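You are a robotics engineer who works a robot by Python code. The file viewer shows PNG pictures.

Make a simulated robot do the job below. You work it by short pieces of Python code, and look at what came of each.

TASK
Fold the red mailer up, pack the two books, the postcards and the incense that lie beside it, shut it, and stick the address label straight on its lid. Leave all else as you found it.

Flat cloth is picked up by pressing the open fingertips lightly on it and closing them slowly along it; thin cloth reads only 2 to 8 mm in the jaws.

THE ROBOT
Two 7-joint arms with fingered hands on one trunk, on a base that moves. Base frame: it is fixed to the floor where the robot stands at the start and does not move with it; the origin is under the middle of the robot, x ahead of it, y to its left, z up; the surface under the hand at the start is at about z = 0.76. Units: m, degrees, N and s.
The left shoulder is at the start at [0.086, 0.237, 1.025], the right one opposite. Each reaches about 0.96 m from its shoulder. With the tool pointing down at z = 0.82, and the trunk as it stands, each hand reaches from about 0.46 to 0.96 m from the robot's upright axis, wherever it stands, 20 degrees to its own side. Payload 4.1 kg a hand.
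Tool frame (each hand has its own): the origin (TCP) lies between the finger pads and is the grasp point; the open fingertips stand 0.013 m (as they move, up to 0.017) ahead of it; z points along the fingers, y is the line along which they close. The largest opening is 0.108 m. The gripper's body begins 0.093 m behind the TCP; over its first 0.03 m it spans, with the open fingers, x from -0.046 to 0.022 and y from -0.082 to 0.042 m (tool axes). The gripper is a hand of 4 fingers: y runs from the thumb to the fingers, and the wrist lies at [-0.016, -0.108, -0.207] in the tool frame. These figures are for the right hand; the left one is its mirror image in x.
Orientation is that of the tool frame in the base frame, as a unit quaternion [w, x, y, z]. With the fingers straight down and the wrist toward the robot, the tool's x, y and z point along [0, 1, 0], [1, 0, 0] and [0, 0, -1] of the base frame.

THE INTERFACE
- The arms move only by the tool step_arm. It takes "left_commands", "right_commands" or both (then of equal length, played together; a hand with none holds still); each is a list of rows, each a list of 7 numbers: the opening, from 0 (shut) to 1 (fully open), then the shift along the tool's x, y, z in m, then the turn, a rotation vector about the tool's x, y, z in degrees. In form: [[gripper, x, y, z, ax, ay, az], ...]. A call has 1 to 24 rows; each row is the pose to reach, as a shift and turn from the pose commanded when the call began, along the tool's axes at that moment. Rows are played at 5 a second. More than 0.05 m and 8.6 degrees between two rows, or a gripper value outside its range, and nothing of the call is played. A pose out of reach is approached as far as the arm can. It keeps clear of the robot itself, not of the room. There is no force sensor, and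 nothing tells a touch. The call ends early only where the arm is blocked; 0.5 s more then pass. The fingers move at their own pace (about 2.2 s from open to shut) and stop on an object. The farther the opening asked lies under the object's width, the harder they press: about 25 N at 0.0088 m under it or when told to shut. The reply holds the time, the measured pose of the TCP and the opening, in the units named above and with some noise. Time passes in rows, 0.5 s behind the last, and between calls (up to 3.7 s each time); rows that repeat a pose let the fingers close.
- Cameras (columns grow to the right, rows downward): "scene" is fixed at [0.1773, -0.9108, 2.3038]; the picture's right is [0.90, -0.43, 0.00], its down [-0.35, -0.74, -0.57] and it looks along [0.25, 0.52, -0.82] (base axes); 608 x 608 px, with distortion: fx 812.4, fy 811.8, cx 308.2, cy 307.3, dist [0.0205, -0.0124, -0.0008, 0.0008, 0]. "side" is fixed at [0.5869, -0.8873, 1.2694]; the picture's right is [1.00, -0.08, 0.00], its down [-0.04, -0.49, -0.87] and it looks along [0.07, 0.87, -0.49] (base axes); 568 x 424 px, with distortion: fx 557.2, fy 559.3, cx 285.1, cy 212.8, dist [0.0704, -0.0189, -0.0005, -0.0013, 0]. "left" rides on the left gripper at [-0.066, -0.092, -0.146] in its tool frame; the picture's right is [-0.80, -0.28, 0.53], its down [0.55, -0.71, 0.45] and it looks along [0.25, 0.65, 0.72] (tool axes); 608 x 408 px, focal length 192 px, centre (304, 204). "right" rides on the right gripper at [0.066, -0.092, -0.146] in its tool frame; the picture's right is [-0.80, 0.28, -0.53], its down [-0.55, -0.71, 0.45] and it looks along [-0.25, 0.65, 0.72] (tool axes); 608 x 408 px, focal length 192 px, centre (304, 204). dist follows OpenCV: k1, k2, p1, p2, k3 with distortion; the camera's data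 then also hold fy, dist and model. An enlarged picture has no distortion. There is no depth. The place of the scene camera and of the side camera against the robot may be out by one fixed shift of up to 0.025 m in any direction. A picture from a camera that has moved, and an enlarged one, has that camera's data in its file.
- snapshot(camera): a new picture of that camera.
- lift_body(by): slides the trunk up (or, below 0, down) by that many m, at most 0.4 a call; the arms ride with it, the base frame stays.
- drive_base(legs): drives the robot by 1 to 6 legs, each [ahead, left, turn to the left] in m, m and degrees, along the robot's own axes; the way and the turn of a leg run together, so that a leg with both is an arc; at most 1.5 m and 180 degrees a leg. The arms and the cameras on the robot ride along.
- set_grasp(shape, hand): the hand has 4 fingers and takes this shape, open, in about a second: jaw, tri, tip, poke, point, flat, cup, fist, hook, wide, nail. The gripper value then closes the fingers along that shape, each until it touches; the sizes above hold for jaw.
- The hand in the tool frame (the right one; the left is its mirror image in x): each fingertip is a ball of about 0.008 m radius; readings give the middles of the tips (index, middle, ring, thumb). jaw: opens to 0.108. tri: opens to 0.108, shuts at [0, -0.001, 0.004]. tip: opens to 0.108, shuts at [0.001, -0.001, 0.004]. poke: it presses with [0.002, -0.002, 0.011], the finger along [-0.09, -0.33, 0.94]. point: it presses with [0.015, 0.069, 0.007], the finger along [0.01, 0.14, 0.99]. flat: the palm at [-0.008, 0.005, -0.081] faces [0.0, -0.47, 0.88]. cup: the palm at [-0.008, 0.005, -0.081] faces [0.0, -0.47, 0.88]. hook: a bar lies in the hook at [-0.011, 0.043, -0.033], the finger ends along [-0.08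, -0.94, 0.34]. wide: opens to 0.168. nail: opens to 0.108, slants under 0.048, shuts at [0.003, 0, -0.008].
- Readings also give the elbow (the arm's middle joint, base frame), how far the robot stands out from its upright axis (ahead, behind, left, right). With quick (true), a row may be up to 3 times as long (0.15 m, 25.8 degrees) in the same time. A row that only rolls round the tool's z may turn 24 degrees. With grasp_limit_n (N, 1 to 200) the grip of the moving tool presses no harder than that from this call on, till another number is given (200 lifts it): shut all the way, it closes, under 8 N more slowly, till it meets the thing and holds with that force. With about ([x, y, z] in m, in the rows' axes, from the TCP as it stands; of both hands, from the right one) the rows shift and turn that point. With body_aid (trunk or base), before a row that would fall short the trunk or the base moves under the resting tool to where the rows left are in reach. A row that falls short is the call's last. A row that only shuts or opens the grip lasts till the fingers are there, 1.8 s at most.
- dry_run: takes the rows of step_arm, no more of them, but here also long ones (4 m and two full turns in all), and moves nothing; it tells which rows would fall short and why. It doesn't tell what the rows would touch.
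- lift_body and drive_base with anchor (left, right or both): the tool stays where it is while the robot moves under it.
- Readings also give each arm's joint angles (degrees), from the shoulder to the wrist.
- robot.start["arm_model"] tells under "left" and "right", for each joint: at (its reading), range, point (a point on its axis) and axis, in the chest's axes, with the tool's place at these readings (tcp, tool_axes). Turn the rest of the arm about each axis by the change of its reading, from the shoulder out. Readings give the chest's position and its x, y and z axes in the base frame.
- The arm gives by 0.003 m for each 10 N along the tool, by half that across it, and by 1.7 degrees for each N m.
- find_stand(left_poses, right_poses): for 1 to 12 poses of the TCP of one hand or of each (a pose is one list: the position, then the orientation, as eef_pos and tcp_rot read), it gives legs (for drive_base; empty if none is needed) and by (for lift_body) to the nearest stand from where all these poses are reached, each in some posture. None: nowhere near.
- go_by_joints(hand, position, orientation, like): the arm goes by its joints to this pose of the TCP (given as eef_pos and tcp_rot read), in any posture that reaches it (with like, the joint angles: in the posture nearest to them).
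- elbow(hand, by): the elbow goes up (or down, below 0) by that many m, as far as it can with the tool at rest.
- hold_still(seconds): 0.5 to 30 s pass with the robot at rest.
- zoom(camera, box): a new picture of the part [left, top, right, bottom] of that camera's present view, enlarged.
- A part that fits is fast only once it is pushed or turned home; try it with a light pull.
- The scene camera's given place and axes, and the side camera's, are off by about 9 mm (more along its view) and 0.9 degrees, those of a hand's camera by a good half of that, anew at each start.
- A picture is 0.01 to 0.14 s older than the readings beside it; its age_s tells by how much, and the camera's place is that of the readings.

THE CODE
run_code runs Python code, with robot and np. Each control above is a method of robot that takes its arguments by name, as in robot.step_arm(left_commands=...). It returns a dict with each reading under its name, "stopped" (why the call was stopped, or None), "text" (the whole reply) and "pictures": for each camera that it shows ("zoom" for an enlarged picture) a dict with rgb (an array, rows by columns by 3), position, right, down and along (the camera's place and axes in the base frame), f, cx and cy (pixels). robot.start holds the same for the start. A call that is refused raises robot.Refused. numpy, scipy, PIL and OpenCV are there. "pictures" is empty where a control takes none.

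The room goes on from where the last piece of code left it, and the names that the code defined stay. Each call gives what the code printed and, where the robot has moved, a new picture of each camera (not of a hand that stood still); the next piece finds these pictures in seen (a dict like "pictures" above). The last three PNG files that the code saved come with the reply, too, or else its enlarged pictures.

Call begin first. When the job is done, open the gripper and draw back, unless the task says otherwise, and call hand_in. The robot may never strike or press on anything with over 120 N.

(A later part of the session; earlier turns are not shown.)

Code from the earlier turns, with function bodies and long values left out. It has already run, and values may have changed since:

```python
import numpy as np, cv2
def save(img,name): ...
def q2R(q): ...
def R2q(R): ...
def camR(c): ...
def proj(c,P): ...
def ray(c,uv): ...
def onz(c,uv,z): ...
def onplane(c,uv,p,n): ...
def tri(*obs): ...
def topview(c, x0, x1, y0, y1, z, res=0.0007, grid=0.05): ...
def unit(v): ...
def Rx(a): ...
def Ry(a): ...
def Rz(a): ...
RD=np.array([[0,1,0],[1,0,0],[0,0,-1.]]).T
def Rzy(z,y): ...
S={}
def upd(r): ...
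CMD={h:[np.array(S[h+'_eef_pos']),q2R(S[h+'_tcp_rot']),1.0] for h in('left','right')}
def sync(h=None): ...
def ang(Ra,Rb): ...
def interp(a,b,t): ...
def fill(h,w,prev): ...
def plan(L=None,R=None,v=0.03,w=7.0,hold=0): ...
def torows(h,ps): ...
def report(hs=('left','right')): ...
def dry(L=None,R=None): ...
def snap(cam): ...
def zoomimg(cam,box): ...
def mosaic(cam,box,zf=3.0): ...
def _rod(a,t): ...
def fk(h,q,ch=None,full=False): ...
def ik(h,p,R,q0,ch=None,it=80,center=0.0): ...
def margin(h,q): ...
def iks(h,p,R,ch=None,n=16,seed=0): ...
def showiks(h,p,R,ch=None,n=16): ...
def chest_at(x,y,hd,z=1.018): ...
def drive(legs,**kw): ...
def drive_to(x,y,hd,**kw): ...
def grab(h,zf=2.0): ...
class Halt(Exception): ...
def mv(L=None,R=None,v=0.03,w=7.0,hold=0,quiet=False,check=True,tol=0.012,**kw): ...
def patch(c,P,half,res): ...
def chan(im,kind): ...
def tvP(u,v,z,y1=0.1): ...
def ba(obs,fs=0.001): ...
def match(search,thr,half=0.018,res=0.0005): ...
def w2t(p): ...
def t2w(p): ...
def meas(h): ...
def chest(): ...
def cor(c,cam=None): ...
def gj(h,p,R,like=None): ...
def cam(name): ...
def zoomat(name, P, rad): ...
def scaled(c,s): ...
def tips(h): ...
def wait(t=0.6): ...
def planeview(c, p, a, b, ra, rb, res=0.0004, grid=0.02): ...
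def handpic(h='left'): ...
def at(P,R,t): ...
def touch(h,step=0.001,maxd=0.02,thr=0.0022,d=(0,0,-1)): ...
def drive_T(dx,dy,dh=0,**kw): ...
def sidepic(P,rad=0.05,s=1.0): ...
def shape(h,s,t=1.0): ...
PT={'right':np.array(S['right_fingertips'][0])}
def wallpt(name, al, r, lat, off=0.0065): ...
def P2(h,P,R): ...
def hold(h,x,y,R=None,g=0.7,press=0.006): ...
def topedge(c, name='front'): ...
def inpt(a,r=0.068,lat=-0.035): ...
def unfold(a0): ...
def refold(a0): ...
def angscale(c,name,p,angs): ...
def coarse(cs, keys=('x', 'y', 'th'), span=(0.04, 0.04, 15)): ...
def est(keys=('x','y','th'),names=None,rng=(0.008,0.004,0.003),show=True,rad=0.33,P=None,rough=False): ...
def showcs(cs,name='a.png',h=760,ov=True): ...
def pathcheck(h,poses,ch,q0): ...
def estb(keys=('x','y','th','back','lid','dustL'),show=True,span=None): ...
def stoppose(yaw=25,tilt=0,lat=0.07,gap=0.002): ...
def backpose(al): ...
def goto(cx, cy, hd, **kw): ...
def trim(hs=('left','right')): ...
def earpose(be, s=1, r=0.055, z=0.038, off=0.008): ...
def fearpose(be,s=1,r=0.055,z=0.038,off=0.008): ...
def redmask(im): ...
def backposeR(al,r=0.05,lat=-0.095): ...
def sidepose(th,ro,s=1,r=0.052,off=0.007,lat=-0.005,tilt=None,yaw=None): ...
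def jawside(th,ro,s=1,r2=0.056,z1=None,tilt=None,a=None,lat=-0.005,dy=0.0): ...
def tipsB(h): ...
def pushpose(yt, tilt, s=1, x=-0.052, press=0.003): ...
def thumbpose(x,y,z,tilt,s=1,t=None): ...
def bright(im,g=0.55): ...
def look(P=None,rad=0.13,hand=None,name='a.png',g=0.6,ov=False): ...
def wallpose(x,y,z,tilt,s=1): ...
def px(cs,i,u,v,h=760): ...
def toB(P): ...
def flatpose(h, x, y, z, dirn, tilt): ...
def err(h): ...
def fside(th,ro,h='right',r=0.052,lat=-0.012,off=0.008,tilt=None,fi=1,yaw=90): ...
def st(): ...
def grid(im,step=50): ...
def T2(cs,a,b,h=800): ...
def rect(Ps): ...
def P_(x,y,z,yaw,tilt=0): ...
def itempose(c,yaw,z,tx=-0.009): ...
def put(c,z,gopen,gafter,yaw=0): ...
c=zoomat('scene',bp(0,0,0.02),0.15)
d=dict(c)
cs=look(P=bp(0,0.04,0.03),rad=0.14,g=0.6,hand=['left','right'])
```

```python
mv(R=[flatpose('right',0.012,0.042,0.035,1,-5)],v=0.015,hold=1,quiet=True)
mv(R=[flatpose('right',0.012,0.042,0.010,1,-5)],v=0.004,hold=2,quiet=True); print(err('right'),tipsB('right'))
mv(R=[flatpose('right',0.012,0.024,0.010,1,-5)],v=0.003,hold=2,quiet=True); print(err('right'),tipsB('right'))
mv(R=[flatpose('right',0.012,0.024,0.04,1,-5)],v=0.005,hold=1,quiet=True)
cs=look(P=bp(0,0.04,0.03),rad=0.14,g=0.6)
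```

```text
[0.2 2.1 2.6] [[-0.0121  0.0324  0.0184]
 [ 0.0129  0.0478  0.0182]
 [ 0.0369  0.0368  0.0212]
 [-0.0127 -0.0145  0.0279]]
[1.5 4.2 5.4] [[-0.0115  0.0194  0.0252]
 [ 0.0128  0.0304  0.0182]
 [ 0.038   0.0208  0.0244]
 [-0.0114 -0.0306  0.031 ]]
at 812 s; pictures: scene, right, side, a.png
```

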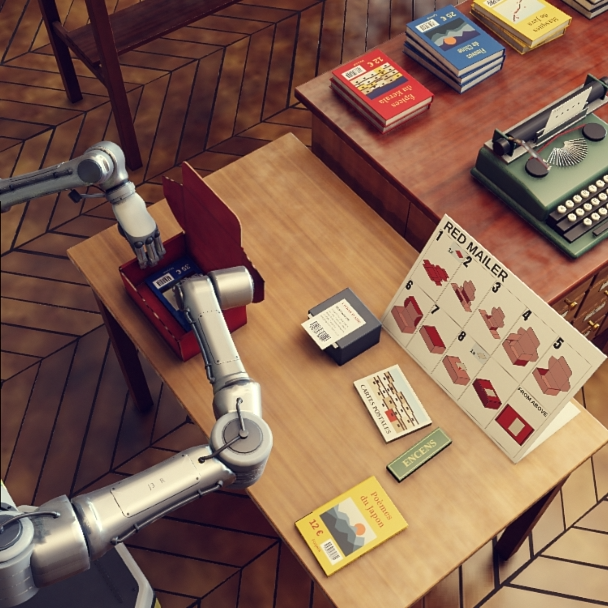

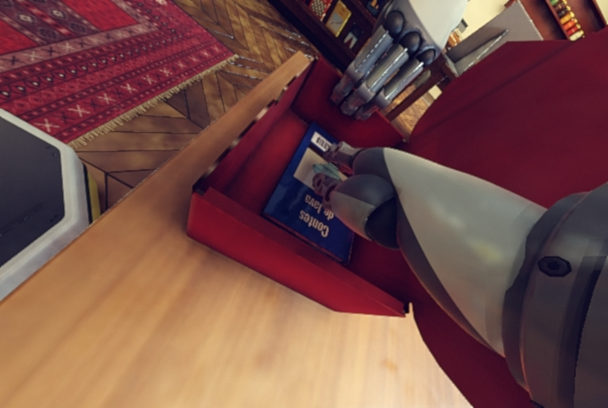

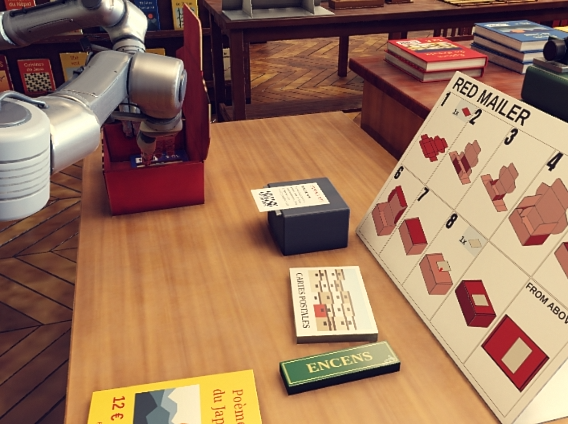

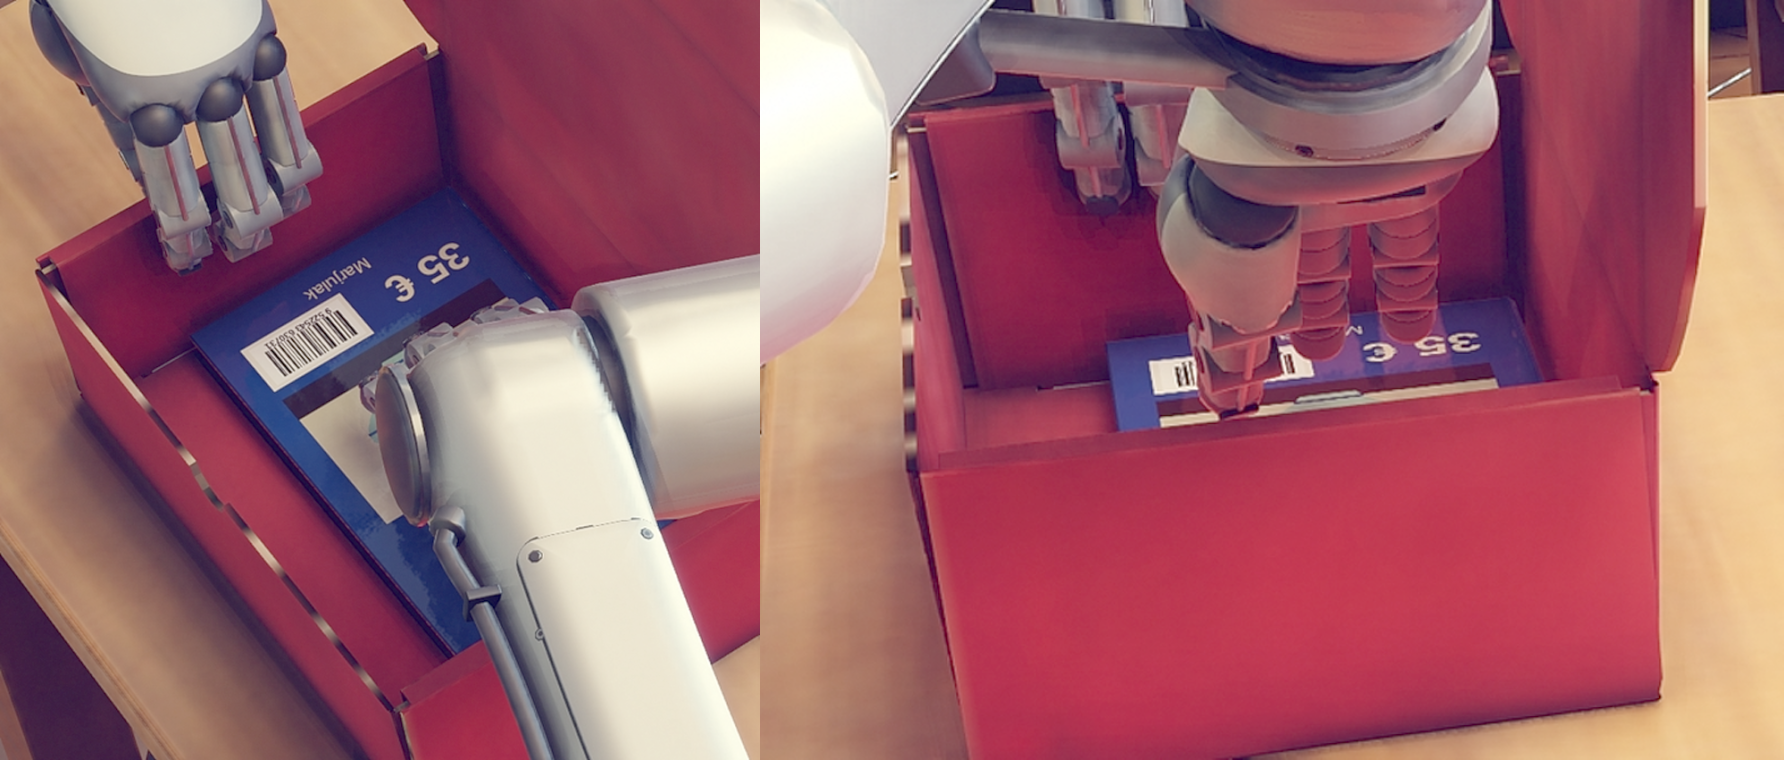

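```python
def ptpose(h,x,y,z,yaw,tilt):
    R=bR(Rz(yaw)@Ry(-tilt)@RD); return (at(bp(x,y,z),R,PT['point_'+h]),R)
mv(R=[flatpose('right',0.0,-0.02,0.13,1,-8),flatpose('right',-0.02,-0.06,0.17,1,-8)],quiet=True)
shape('right','point')
mv(R=[ptpose('right',0.0,-0.03,0.15,45,3),ptpose('right',0.055,0.04,0.12,0,3),ptpose('right',0.066,0.04,0.045,0,3)],hold=1,quiet=True)
mv(R=[ptpose('right',0.076,0.04,0.03,0,3)],v=0.004,hold=1,quiet=True); print(err('right'),tipsB('right'))
mv(R=[ptpose('right',0.076,0.04,0.014,0,3)],v=0.003,hold=2,quiet=True); print(err('right'),tipsB('right')[0])
cs=look(P=bp(0.03,0.04,0.03),rad=0.14,g=0.6,hand=['left','right'])
```

```text
right point None 0.0 [[0.0152, 0.0675, -0.0005], [-0.011, -0.0072, -0.0607], [-0.0276, -0.0111, -0.0674], [0.011, 0.0337, -0.0285]]
[-0.4  1.7  0.9] [[ 0.0737  0.0421  0.0317]
 [-0.0021  0.016   0.0881]
 [-0.0063 -0.0006  0.0946]
 [ 0.0404  0.0382  0.0582]]
[0.9 1.3 3.3] [0.0781 0.0418 0.0198]
at 824 s; pictures: scene, right, side, a.png, b.png
```

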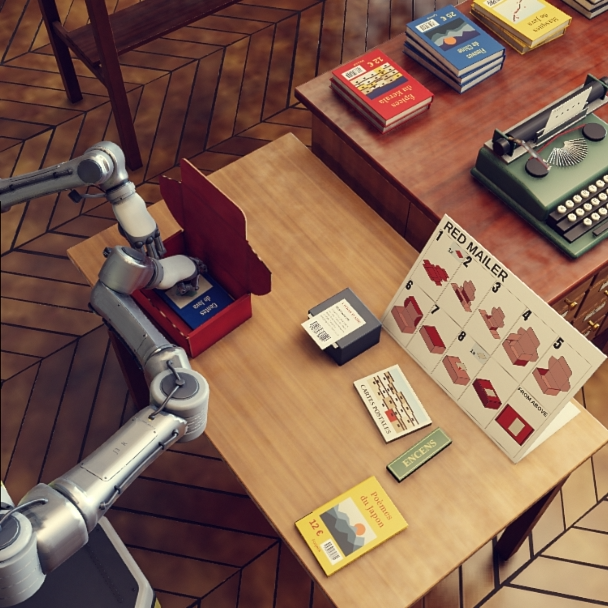

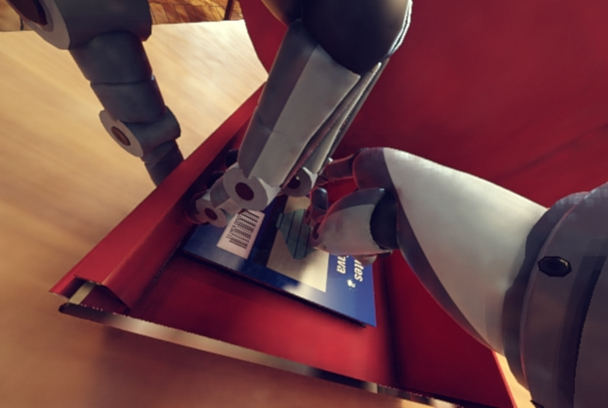

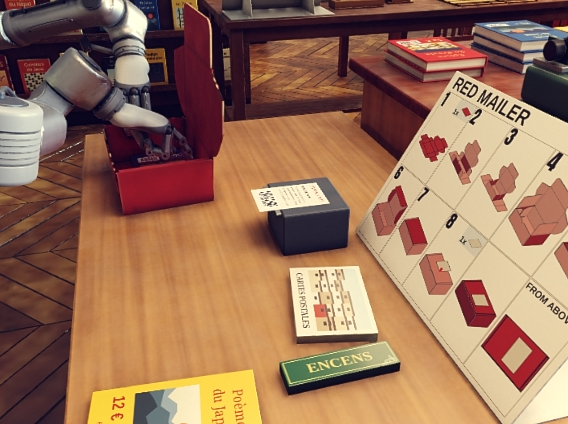

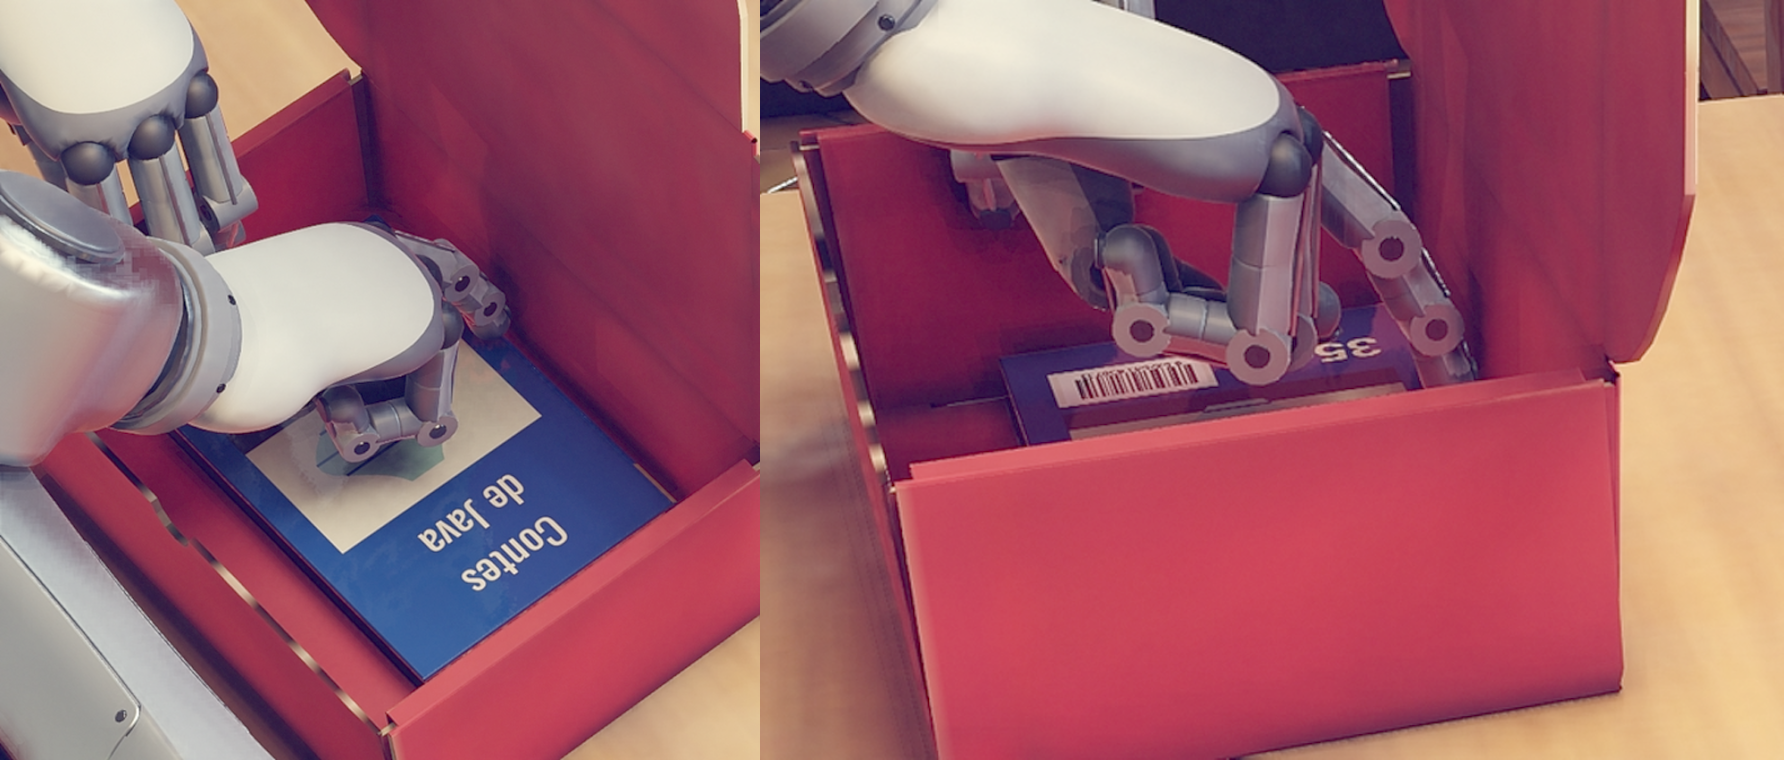

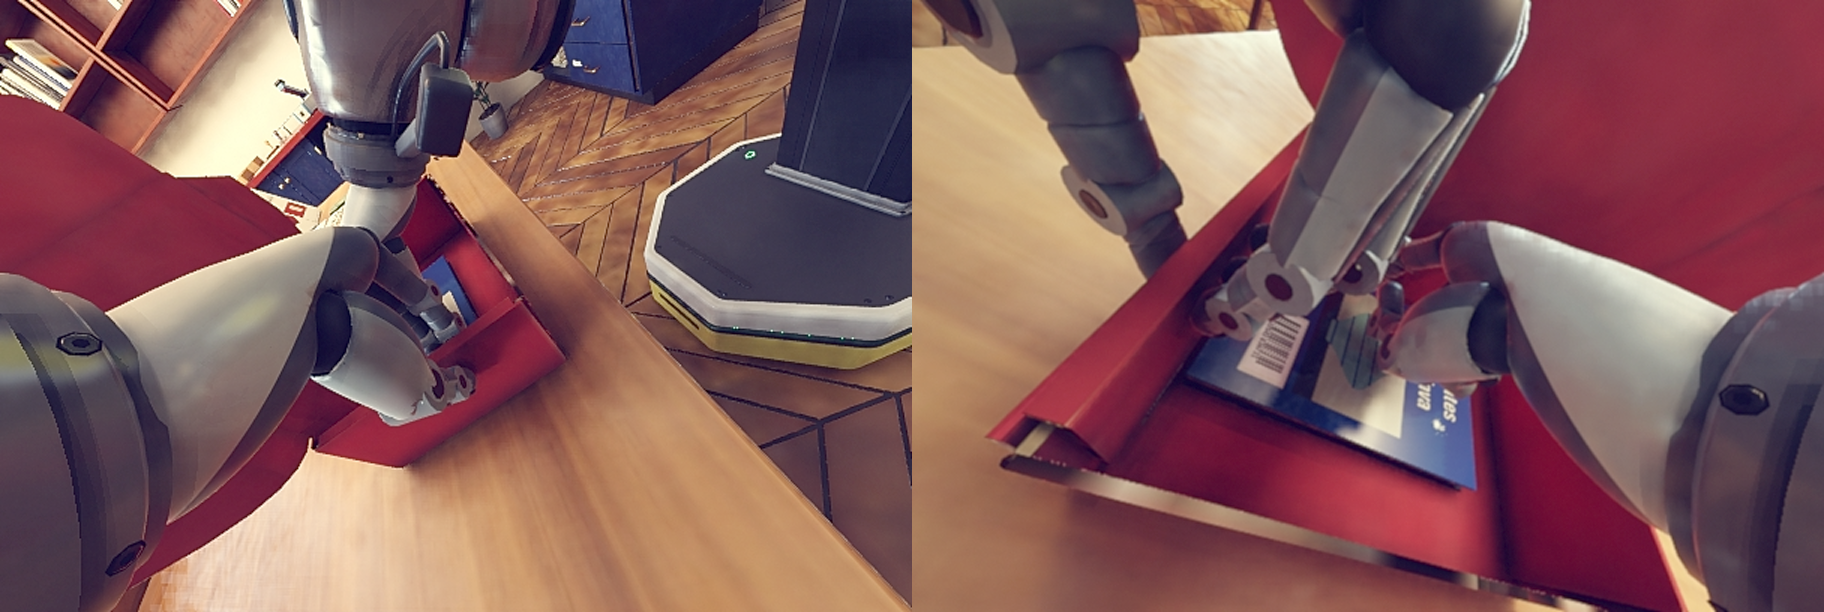

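```python
mv(R=[ptpose('right',0.068,0.033,0.013,0,3)],v=0.002,hold=1,quiet=True); print(err('right'),tipsB('right')[0])
mv(R=[ptpose('right',0.058,0.023,0.013,0,3)],v=0.002,hold=2,quiet=True); print(err('right'),tipsB('right')[0])
mv(R=[ptpose('right',0.058,0.023,0.035,0,3)],v=0.005,hold=1,quiet=True)
cs=look(P=bp(0.03,0.04,0.03),rad=0.14,g=0.6,hand=['right'])
```

```text
[1.1 2.4 3.8] [0.0711 0.0356 0.0203]
[1.2 2.8 3. ] [0.0589 0.0266 0.0169]
at 830 s; pictures: scene, right, side, a.png, b.png
```

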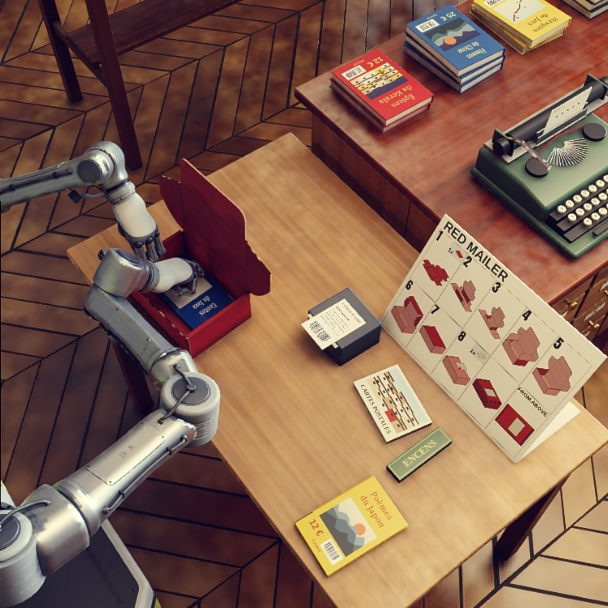

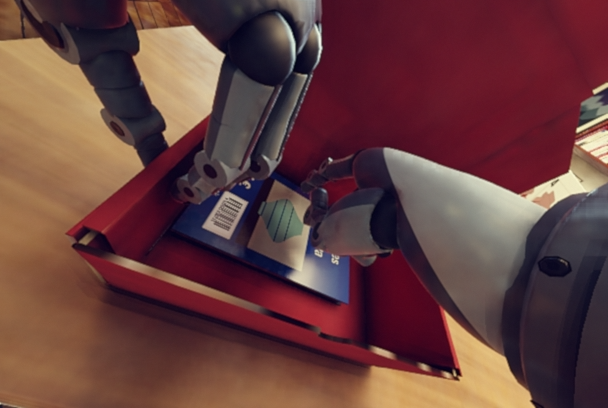

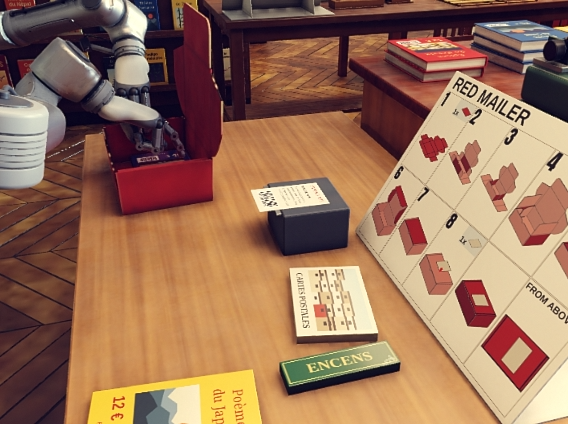

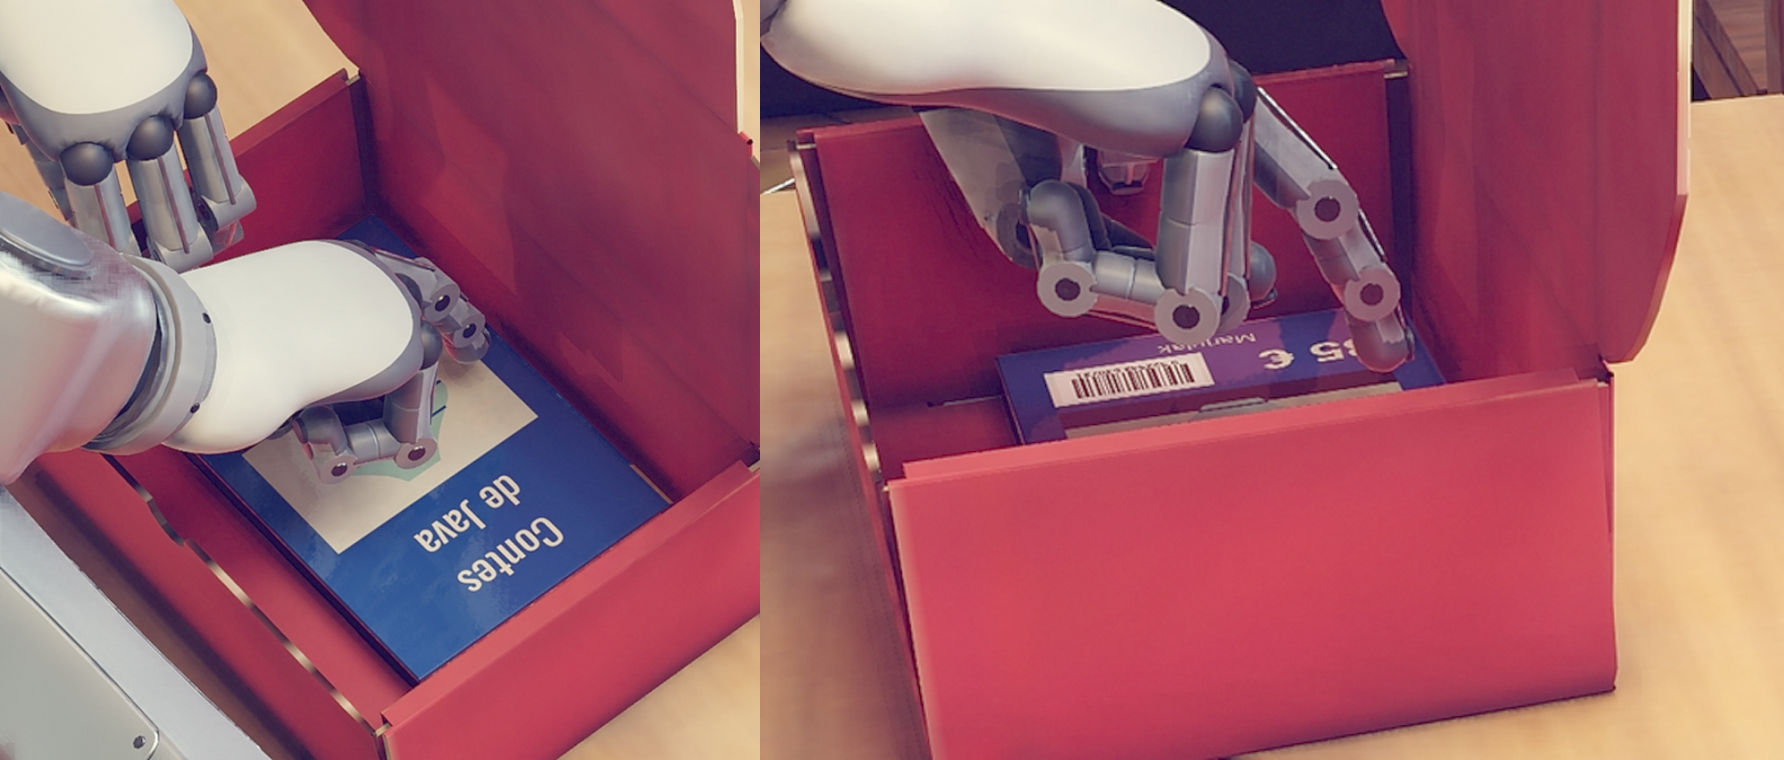

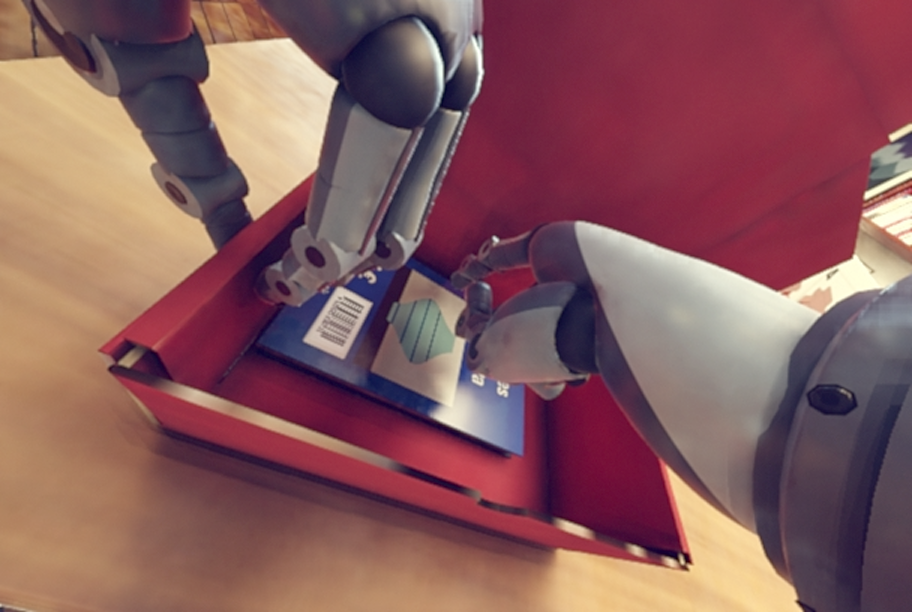

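```python
def marktips(c,hs=('left','right')):
    im=bright(c['rgb'])
    for h in hs:
        for P in tips(h):
            u,v=proj(c,P); r=0.008*c['f']/((P-c['position'])@c['along']); cv2.circle(im,(int(u),int(v)),int(r),(0,255,0),1); cv2.circle(im,(int(u),int(v)),2,(0,255,0),-1)
    d=dict(c); d['rgb']=im; return d
P=tips('right')[0]; print(toB(P))
showcs([marktips(scaled(zoomat('scene',P,0.07),1.3)),marktips(scaled(zoomat('side',P,0.07),1.8))],'b.png',ov=False)
cs=estb(keys=('x','y','th','back','lid','front'),span=[0.015,0.015,8,8,8,8]); o=bR(np.eye(3))
```

```text
[0.0593 0.0263 0.0366]
{'x': -0.0456, 'y': 0.0032, 'th': 4.5, 'back': 86.8, 'lid': 0.1, 'front': 83.9} 932 med 0.44 mm
at 830 s; pictures: b.png, a.png
```

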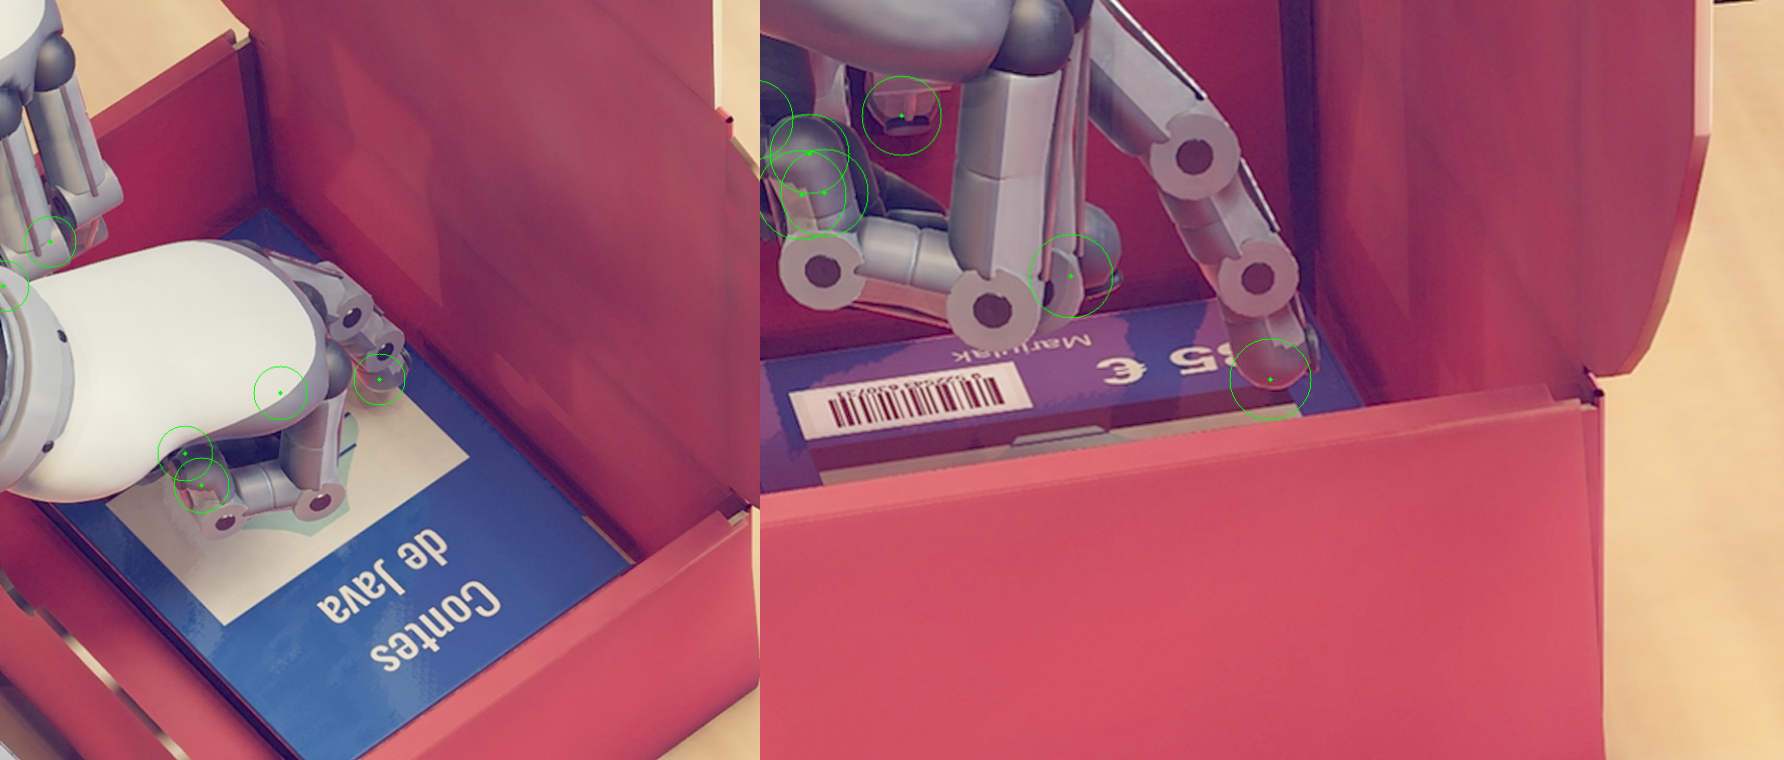

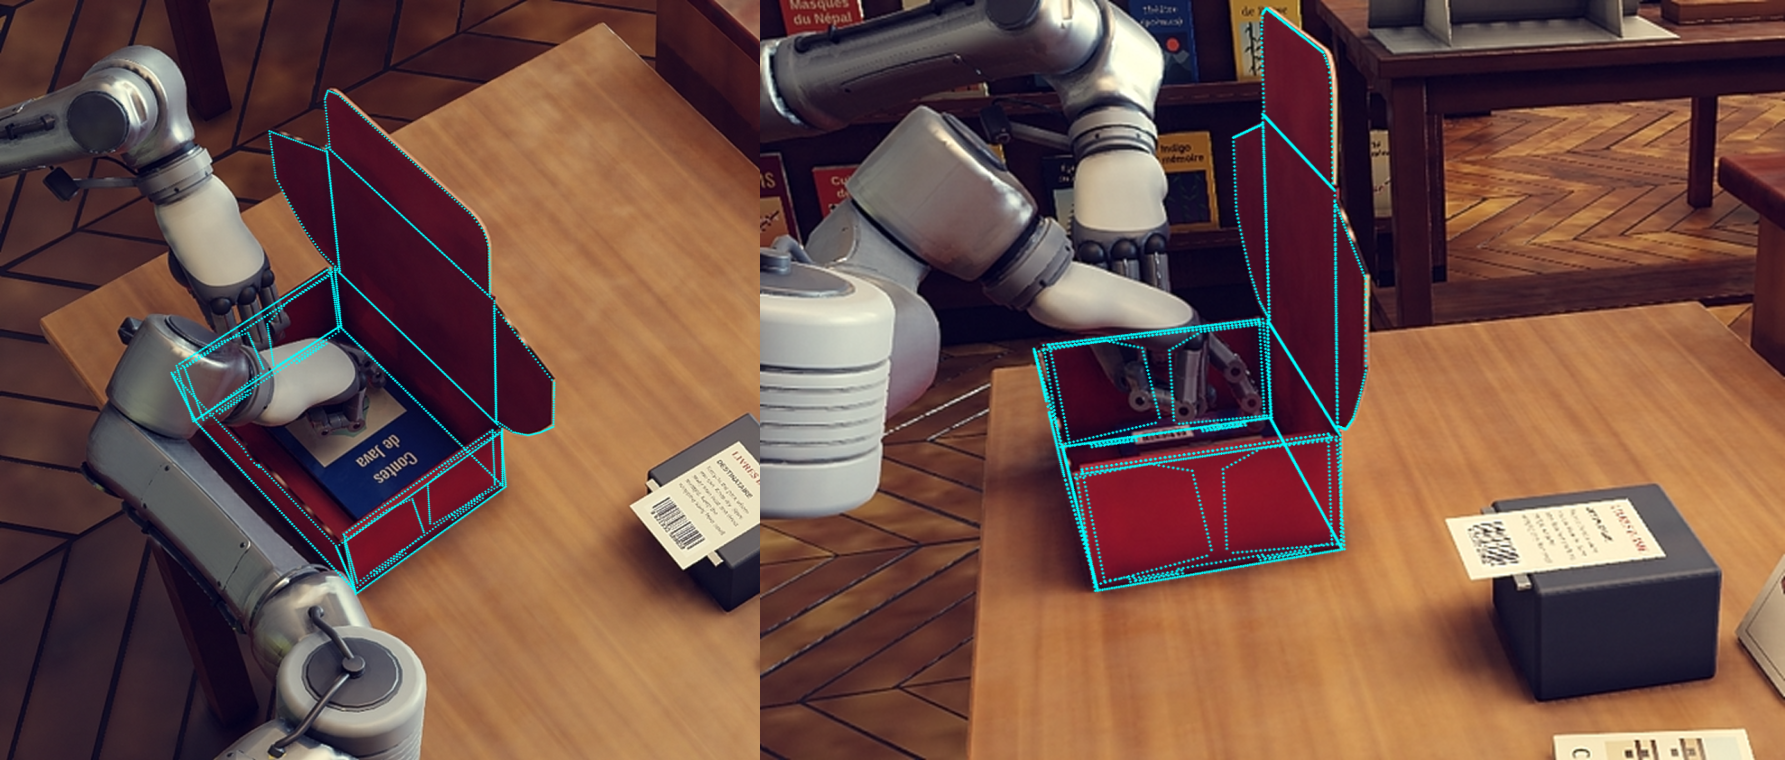

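```python
mv(R=[ptpose('right',0.03,0.02,0.13,0,3),ptpose('right',0.0,0.0,0.14,45,3),ptpose('right',-0.058,0.05,0.13,90,3),ptpose('right',-0.058,0.055,0.04,90,3),ptpose('right',-0.058,0.075,0.02,90,3)],v=0.02,hold=1,quiet=True)
mv(R=[ptpose('right',-0.057,0.075,0.004,90,3)],v=0.004,hold=1,quiet=True); print(err('right'),tipsB('right')[0])
cs0=look(P=bp(-0.01,0.06,0.03),rad=0.1,g=0.6,name='b.png')
mv(R=[ptpose('right',-0.043,0.058,0.004,90,3)],v=0.0015,hold=2,quiet=True); print(err('right'),tipsB('right')[0])
cs=look(P=bp(-0.01,0.06,0.03),rad=0.1,g=0.6)
```

```text
[1.1 2.2 0.8] [-0.0566  0.077   0.0051]
[1.5 2.6 2.1] [-0.0422  0.061   0.007 ]
at 842 s; pictures: scene, right, side, b.png, a.png
```

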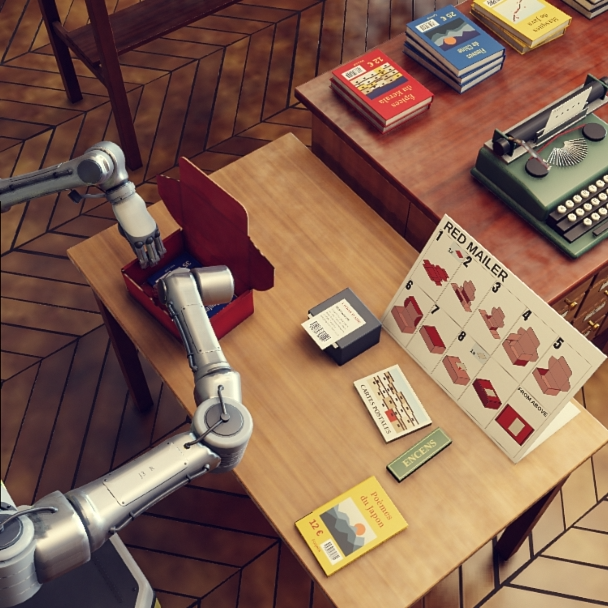

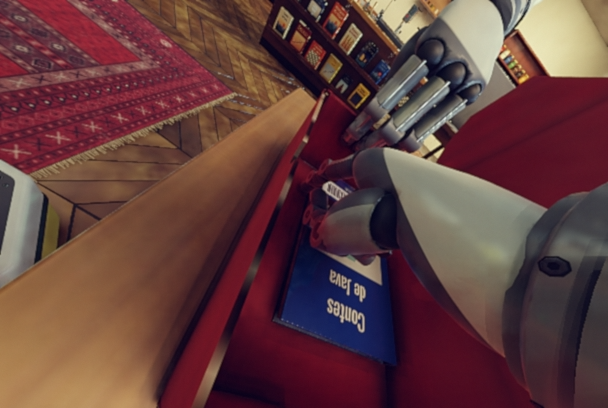

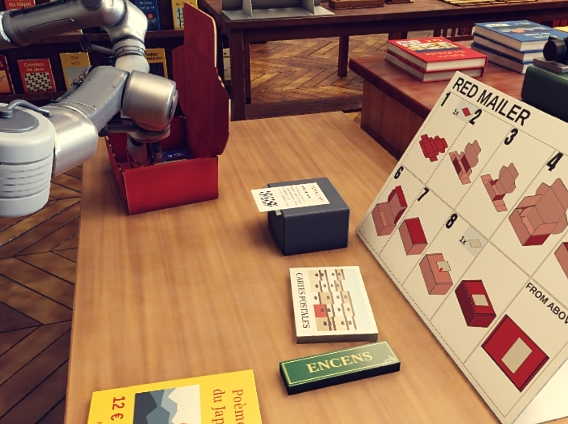

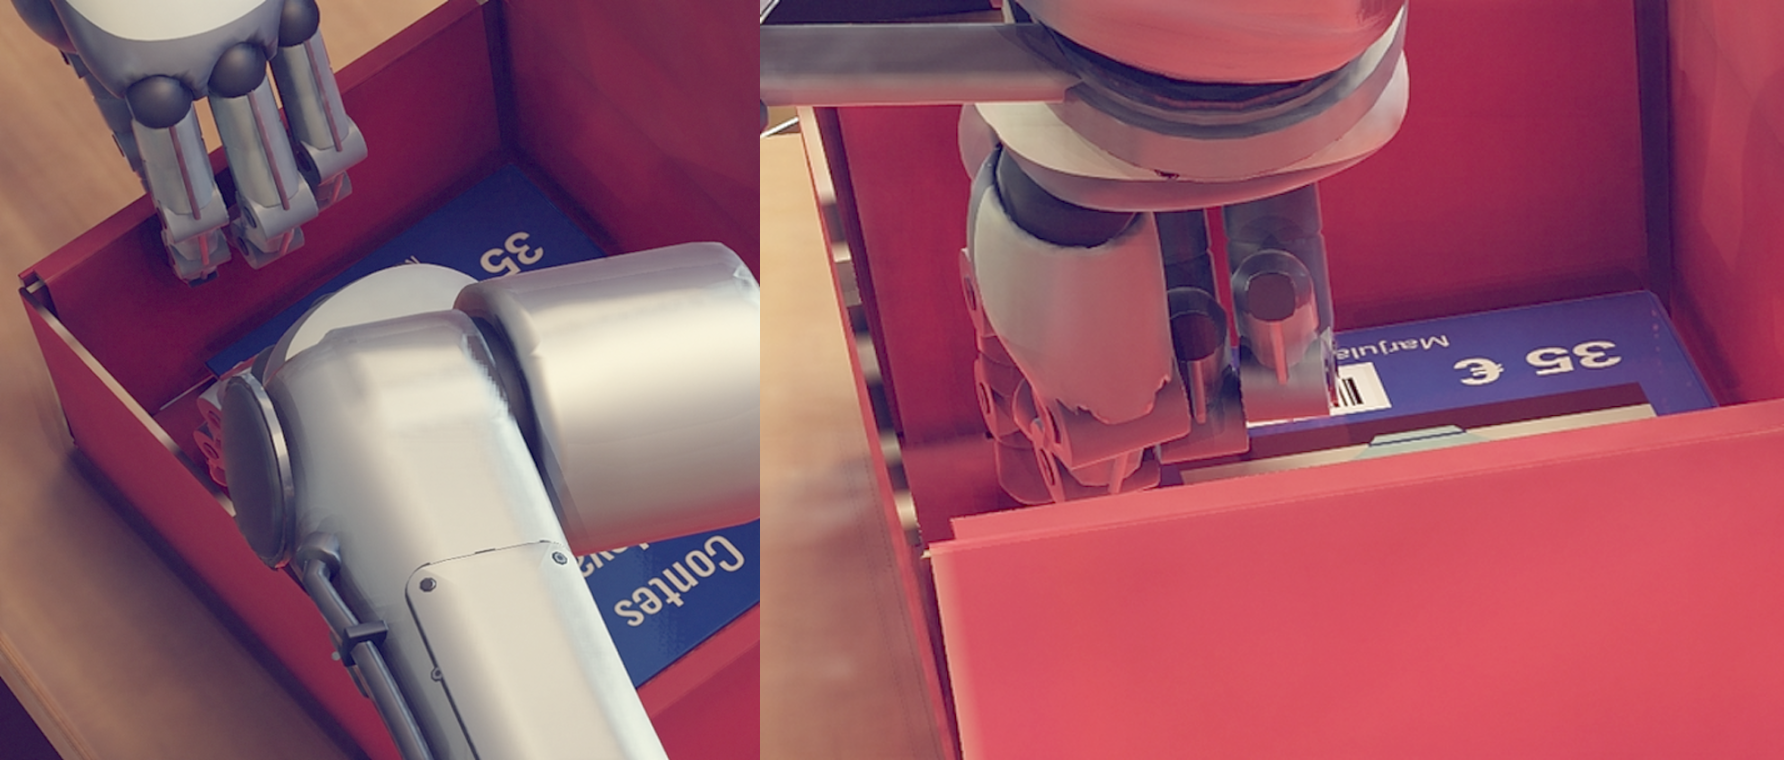

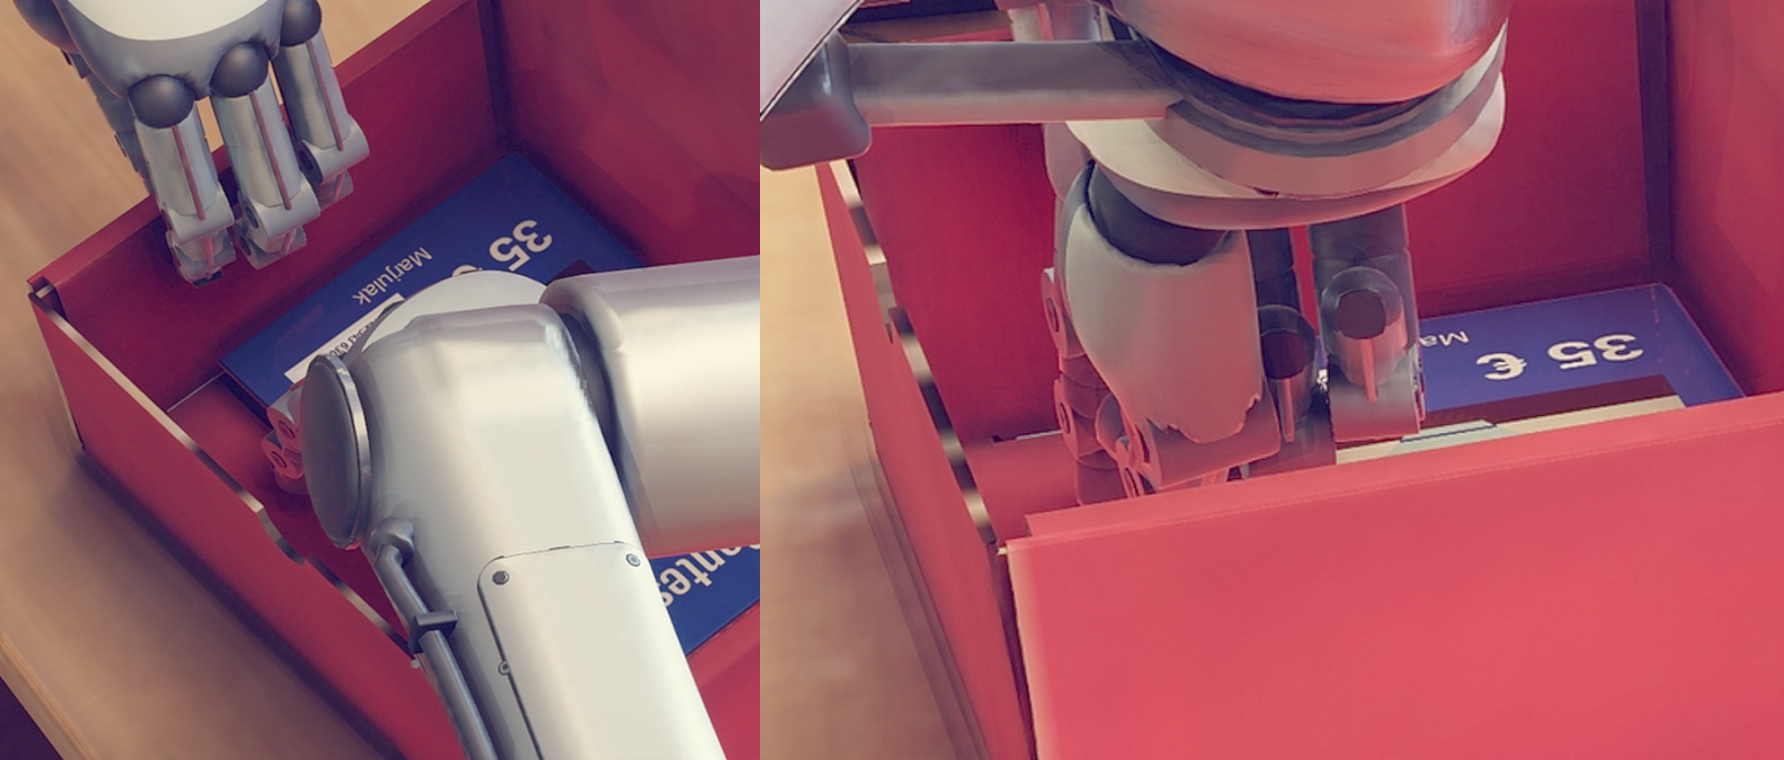

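```python
mv(R=[ptpose('right',-0.05,0.058,0.006,90,3),ptpose('right',-0.05,0.05,0.12,90,3),ptpose('right',-0.05,-0.2,0.14,90,3)],v=0.02,quiet=True)
mv(L=[(None,None,0.35)],hold=3,quiet=True,grasp_limit_n=200)
mv(L=[(CMD['left'][0]+[0,0,0.08],),(np.array([-0.24,0.3,0.22]),Rz(-70)@Ry(-5)@RD)],quiet=True)
shape('right','jaw')
cs=estb(keys=('x','y','th','back','lid','front'),span=[0.015,0.015,8,8,8,8],show=False); o=bR(np.eye(3))
def bookpos(z=0.018,name='b.png'):
    c=zoomat('scene',bp(0,0,0.02),0.15); d=dict(c); d['rgb']=bright(c['rgb'])
    d['position']=toB(c['position'])
    for k in('right','down','along'): d[k]=bR(np.eye(3)).T@c[k]
    save(topview(d,-0.1,0.1,-0.13,0.13,z,res=0.00025,grid=0.02),name)
bookpos()
Rt=bR(Rz(90)@Ry(-20)@RD)
mv(R=[(bp(0.0,-0.28,0.1),Rt,0.3),(bp(0.018,-0.30,0.024),)],v=0.02,hold=2)
print(pathcheck('right',[(bp(0.018,y,0.024),Rt) for y in(-0.2,-0.08)],None,S['right_joint angles']))
showcs([sceneview(0.3,bp(0,-0.15,0.05),1.3),sideview(0.3,bp(0,-0.15,0.08),1.6)],ov=False)
```

```text
right jaw None 0.1044 [[0.0092, 0.061, 0.0035], [-0.0102, 0.0612, 0.0045], [-0.0279, 0.0617, -0.0008], [-0.0062, -0.0606, 0.0018]]
{'x': -0.0395, 'y': 0.0075, 'th': 7.3, 'back': 86.9, 'lid': 0.0, 'front': 82.3} 959 med 0.73 mm
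  right p [ 0.0165 -0.286   0.0242] err mm [0.2 1.8 0.2] rot err 0.2 w 0.0328 q [62.0, 37.0, -48.8, 65.7, 119.3, -70.4, -71.2]
([45, 38], array([ 64.,  15., -46.,  65.,  99., -62., -55.]))
at 856 s; pictures: scene, right, left, side, b.png, a.png
```

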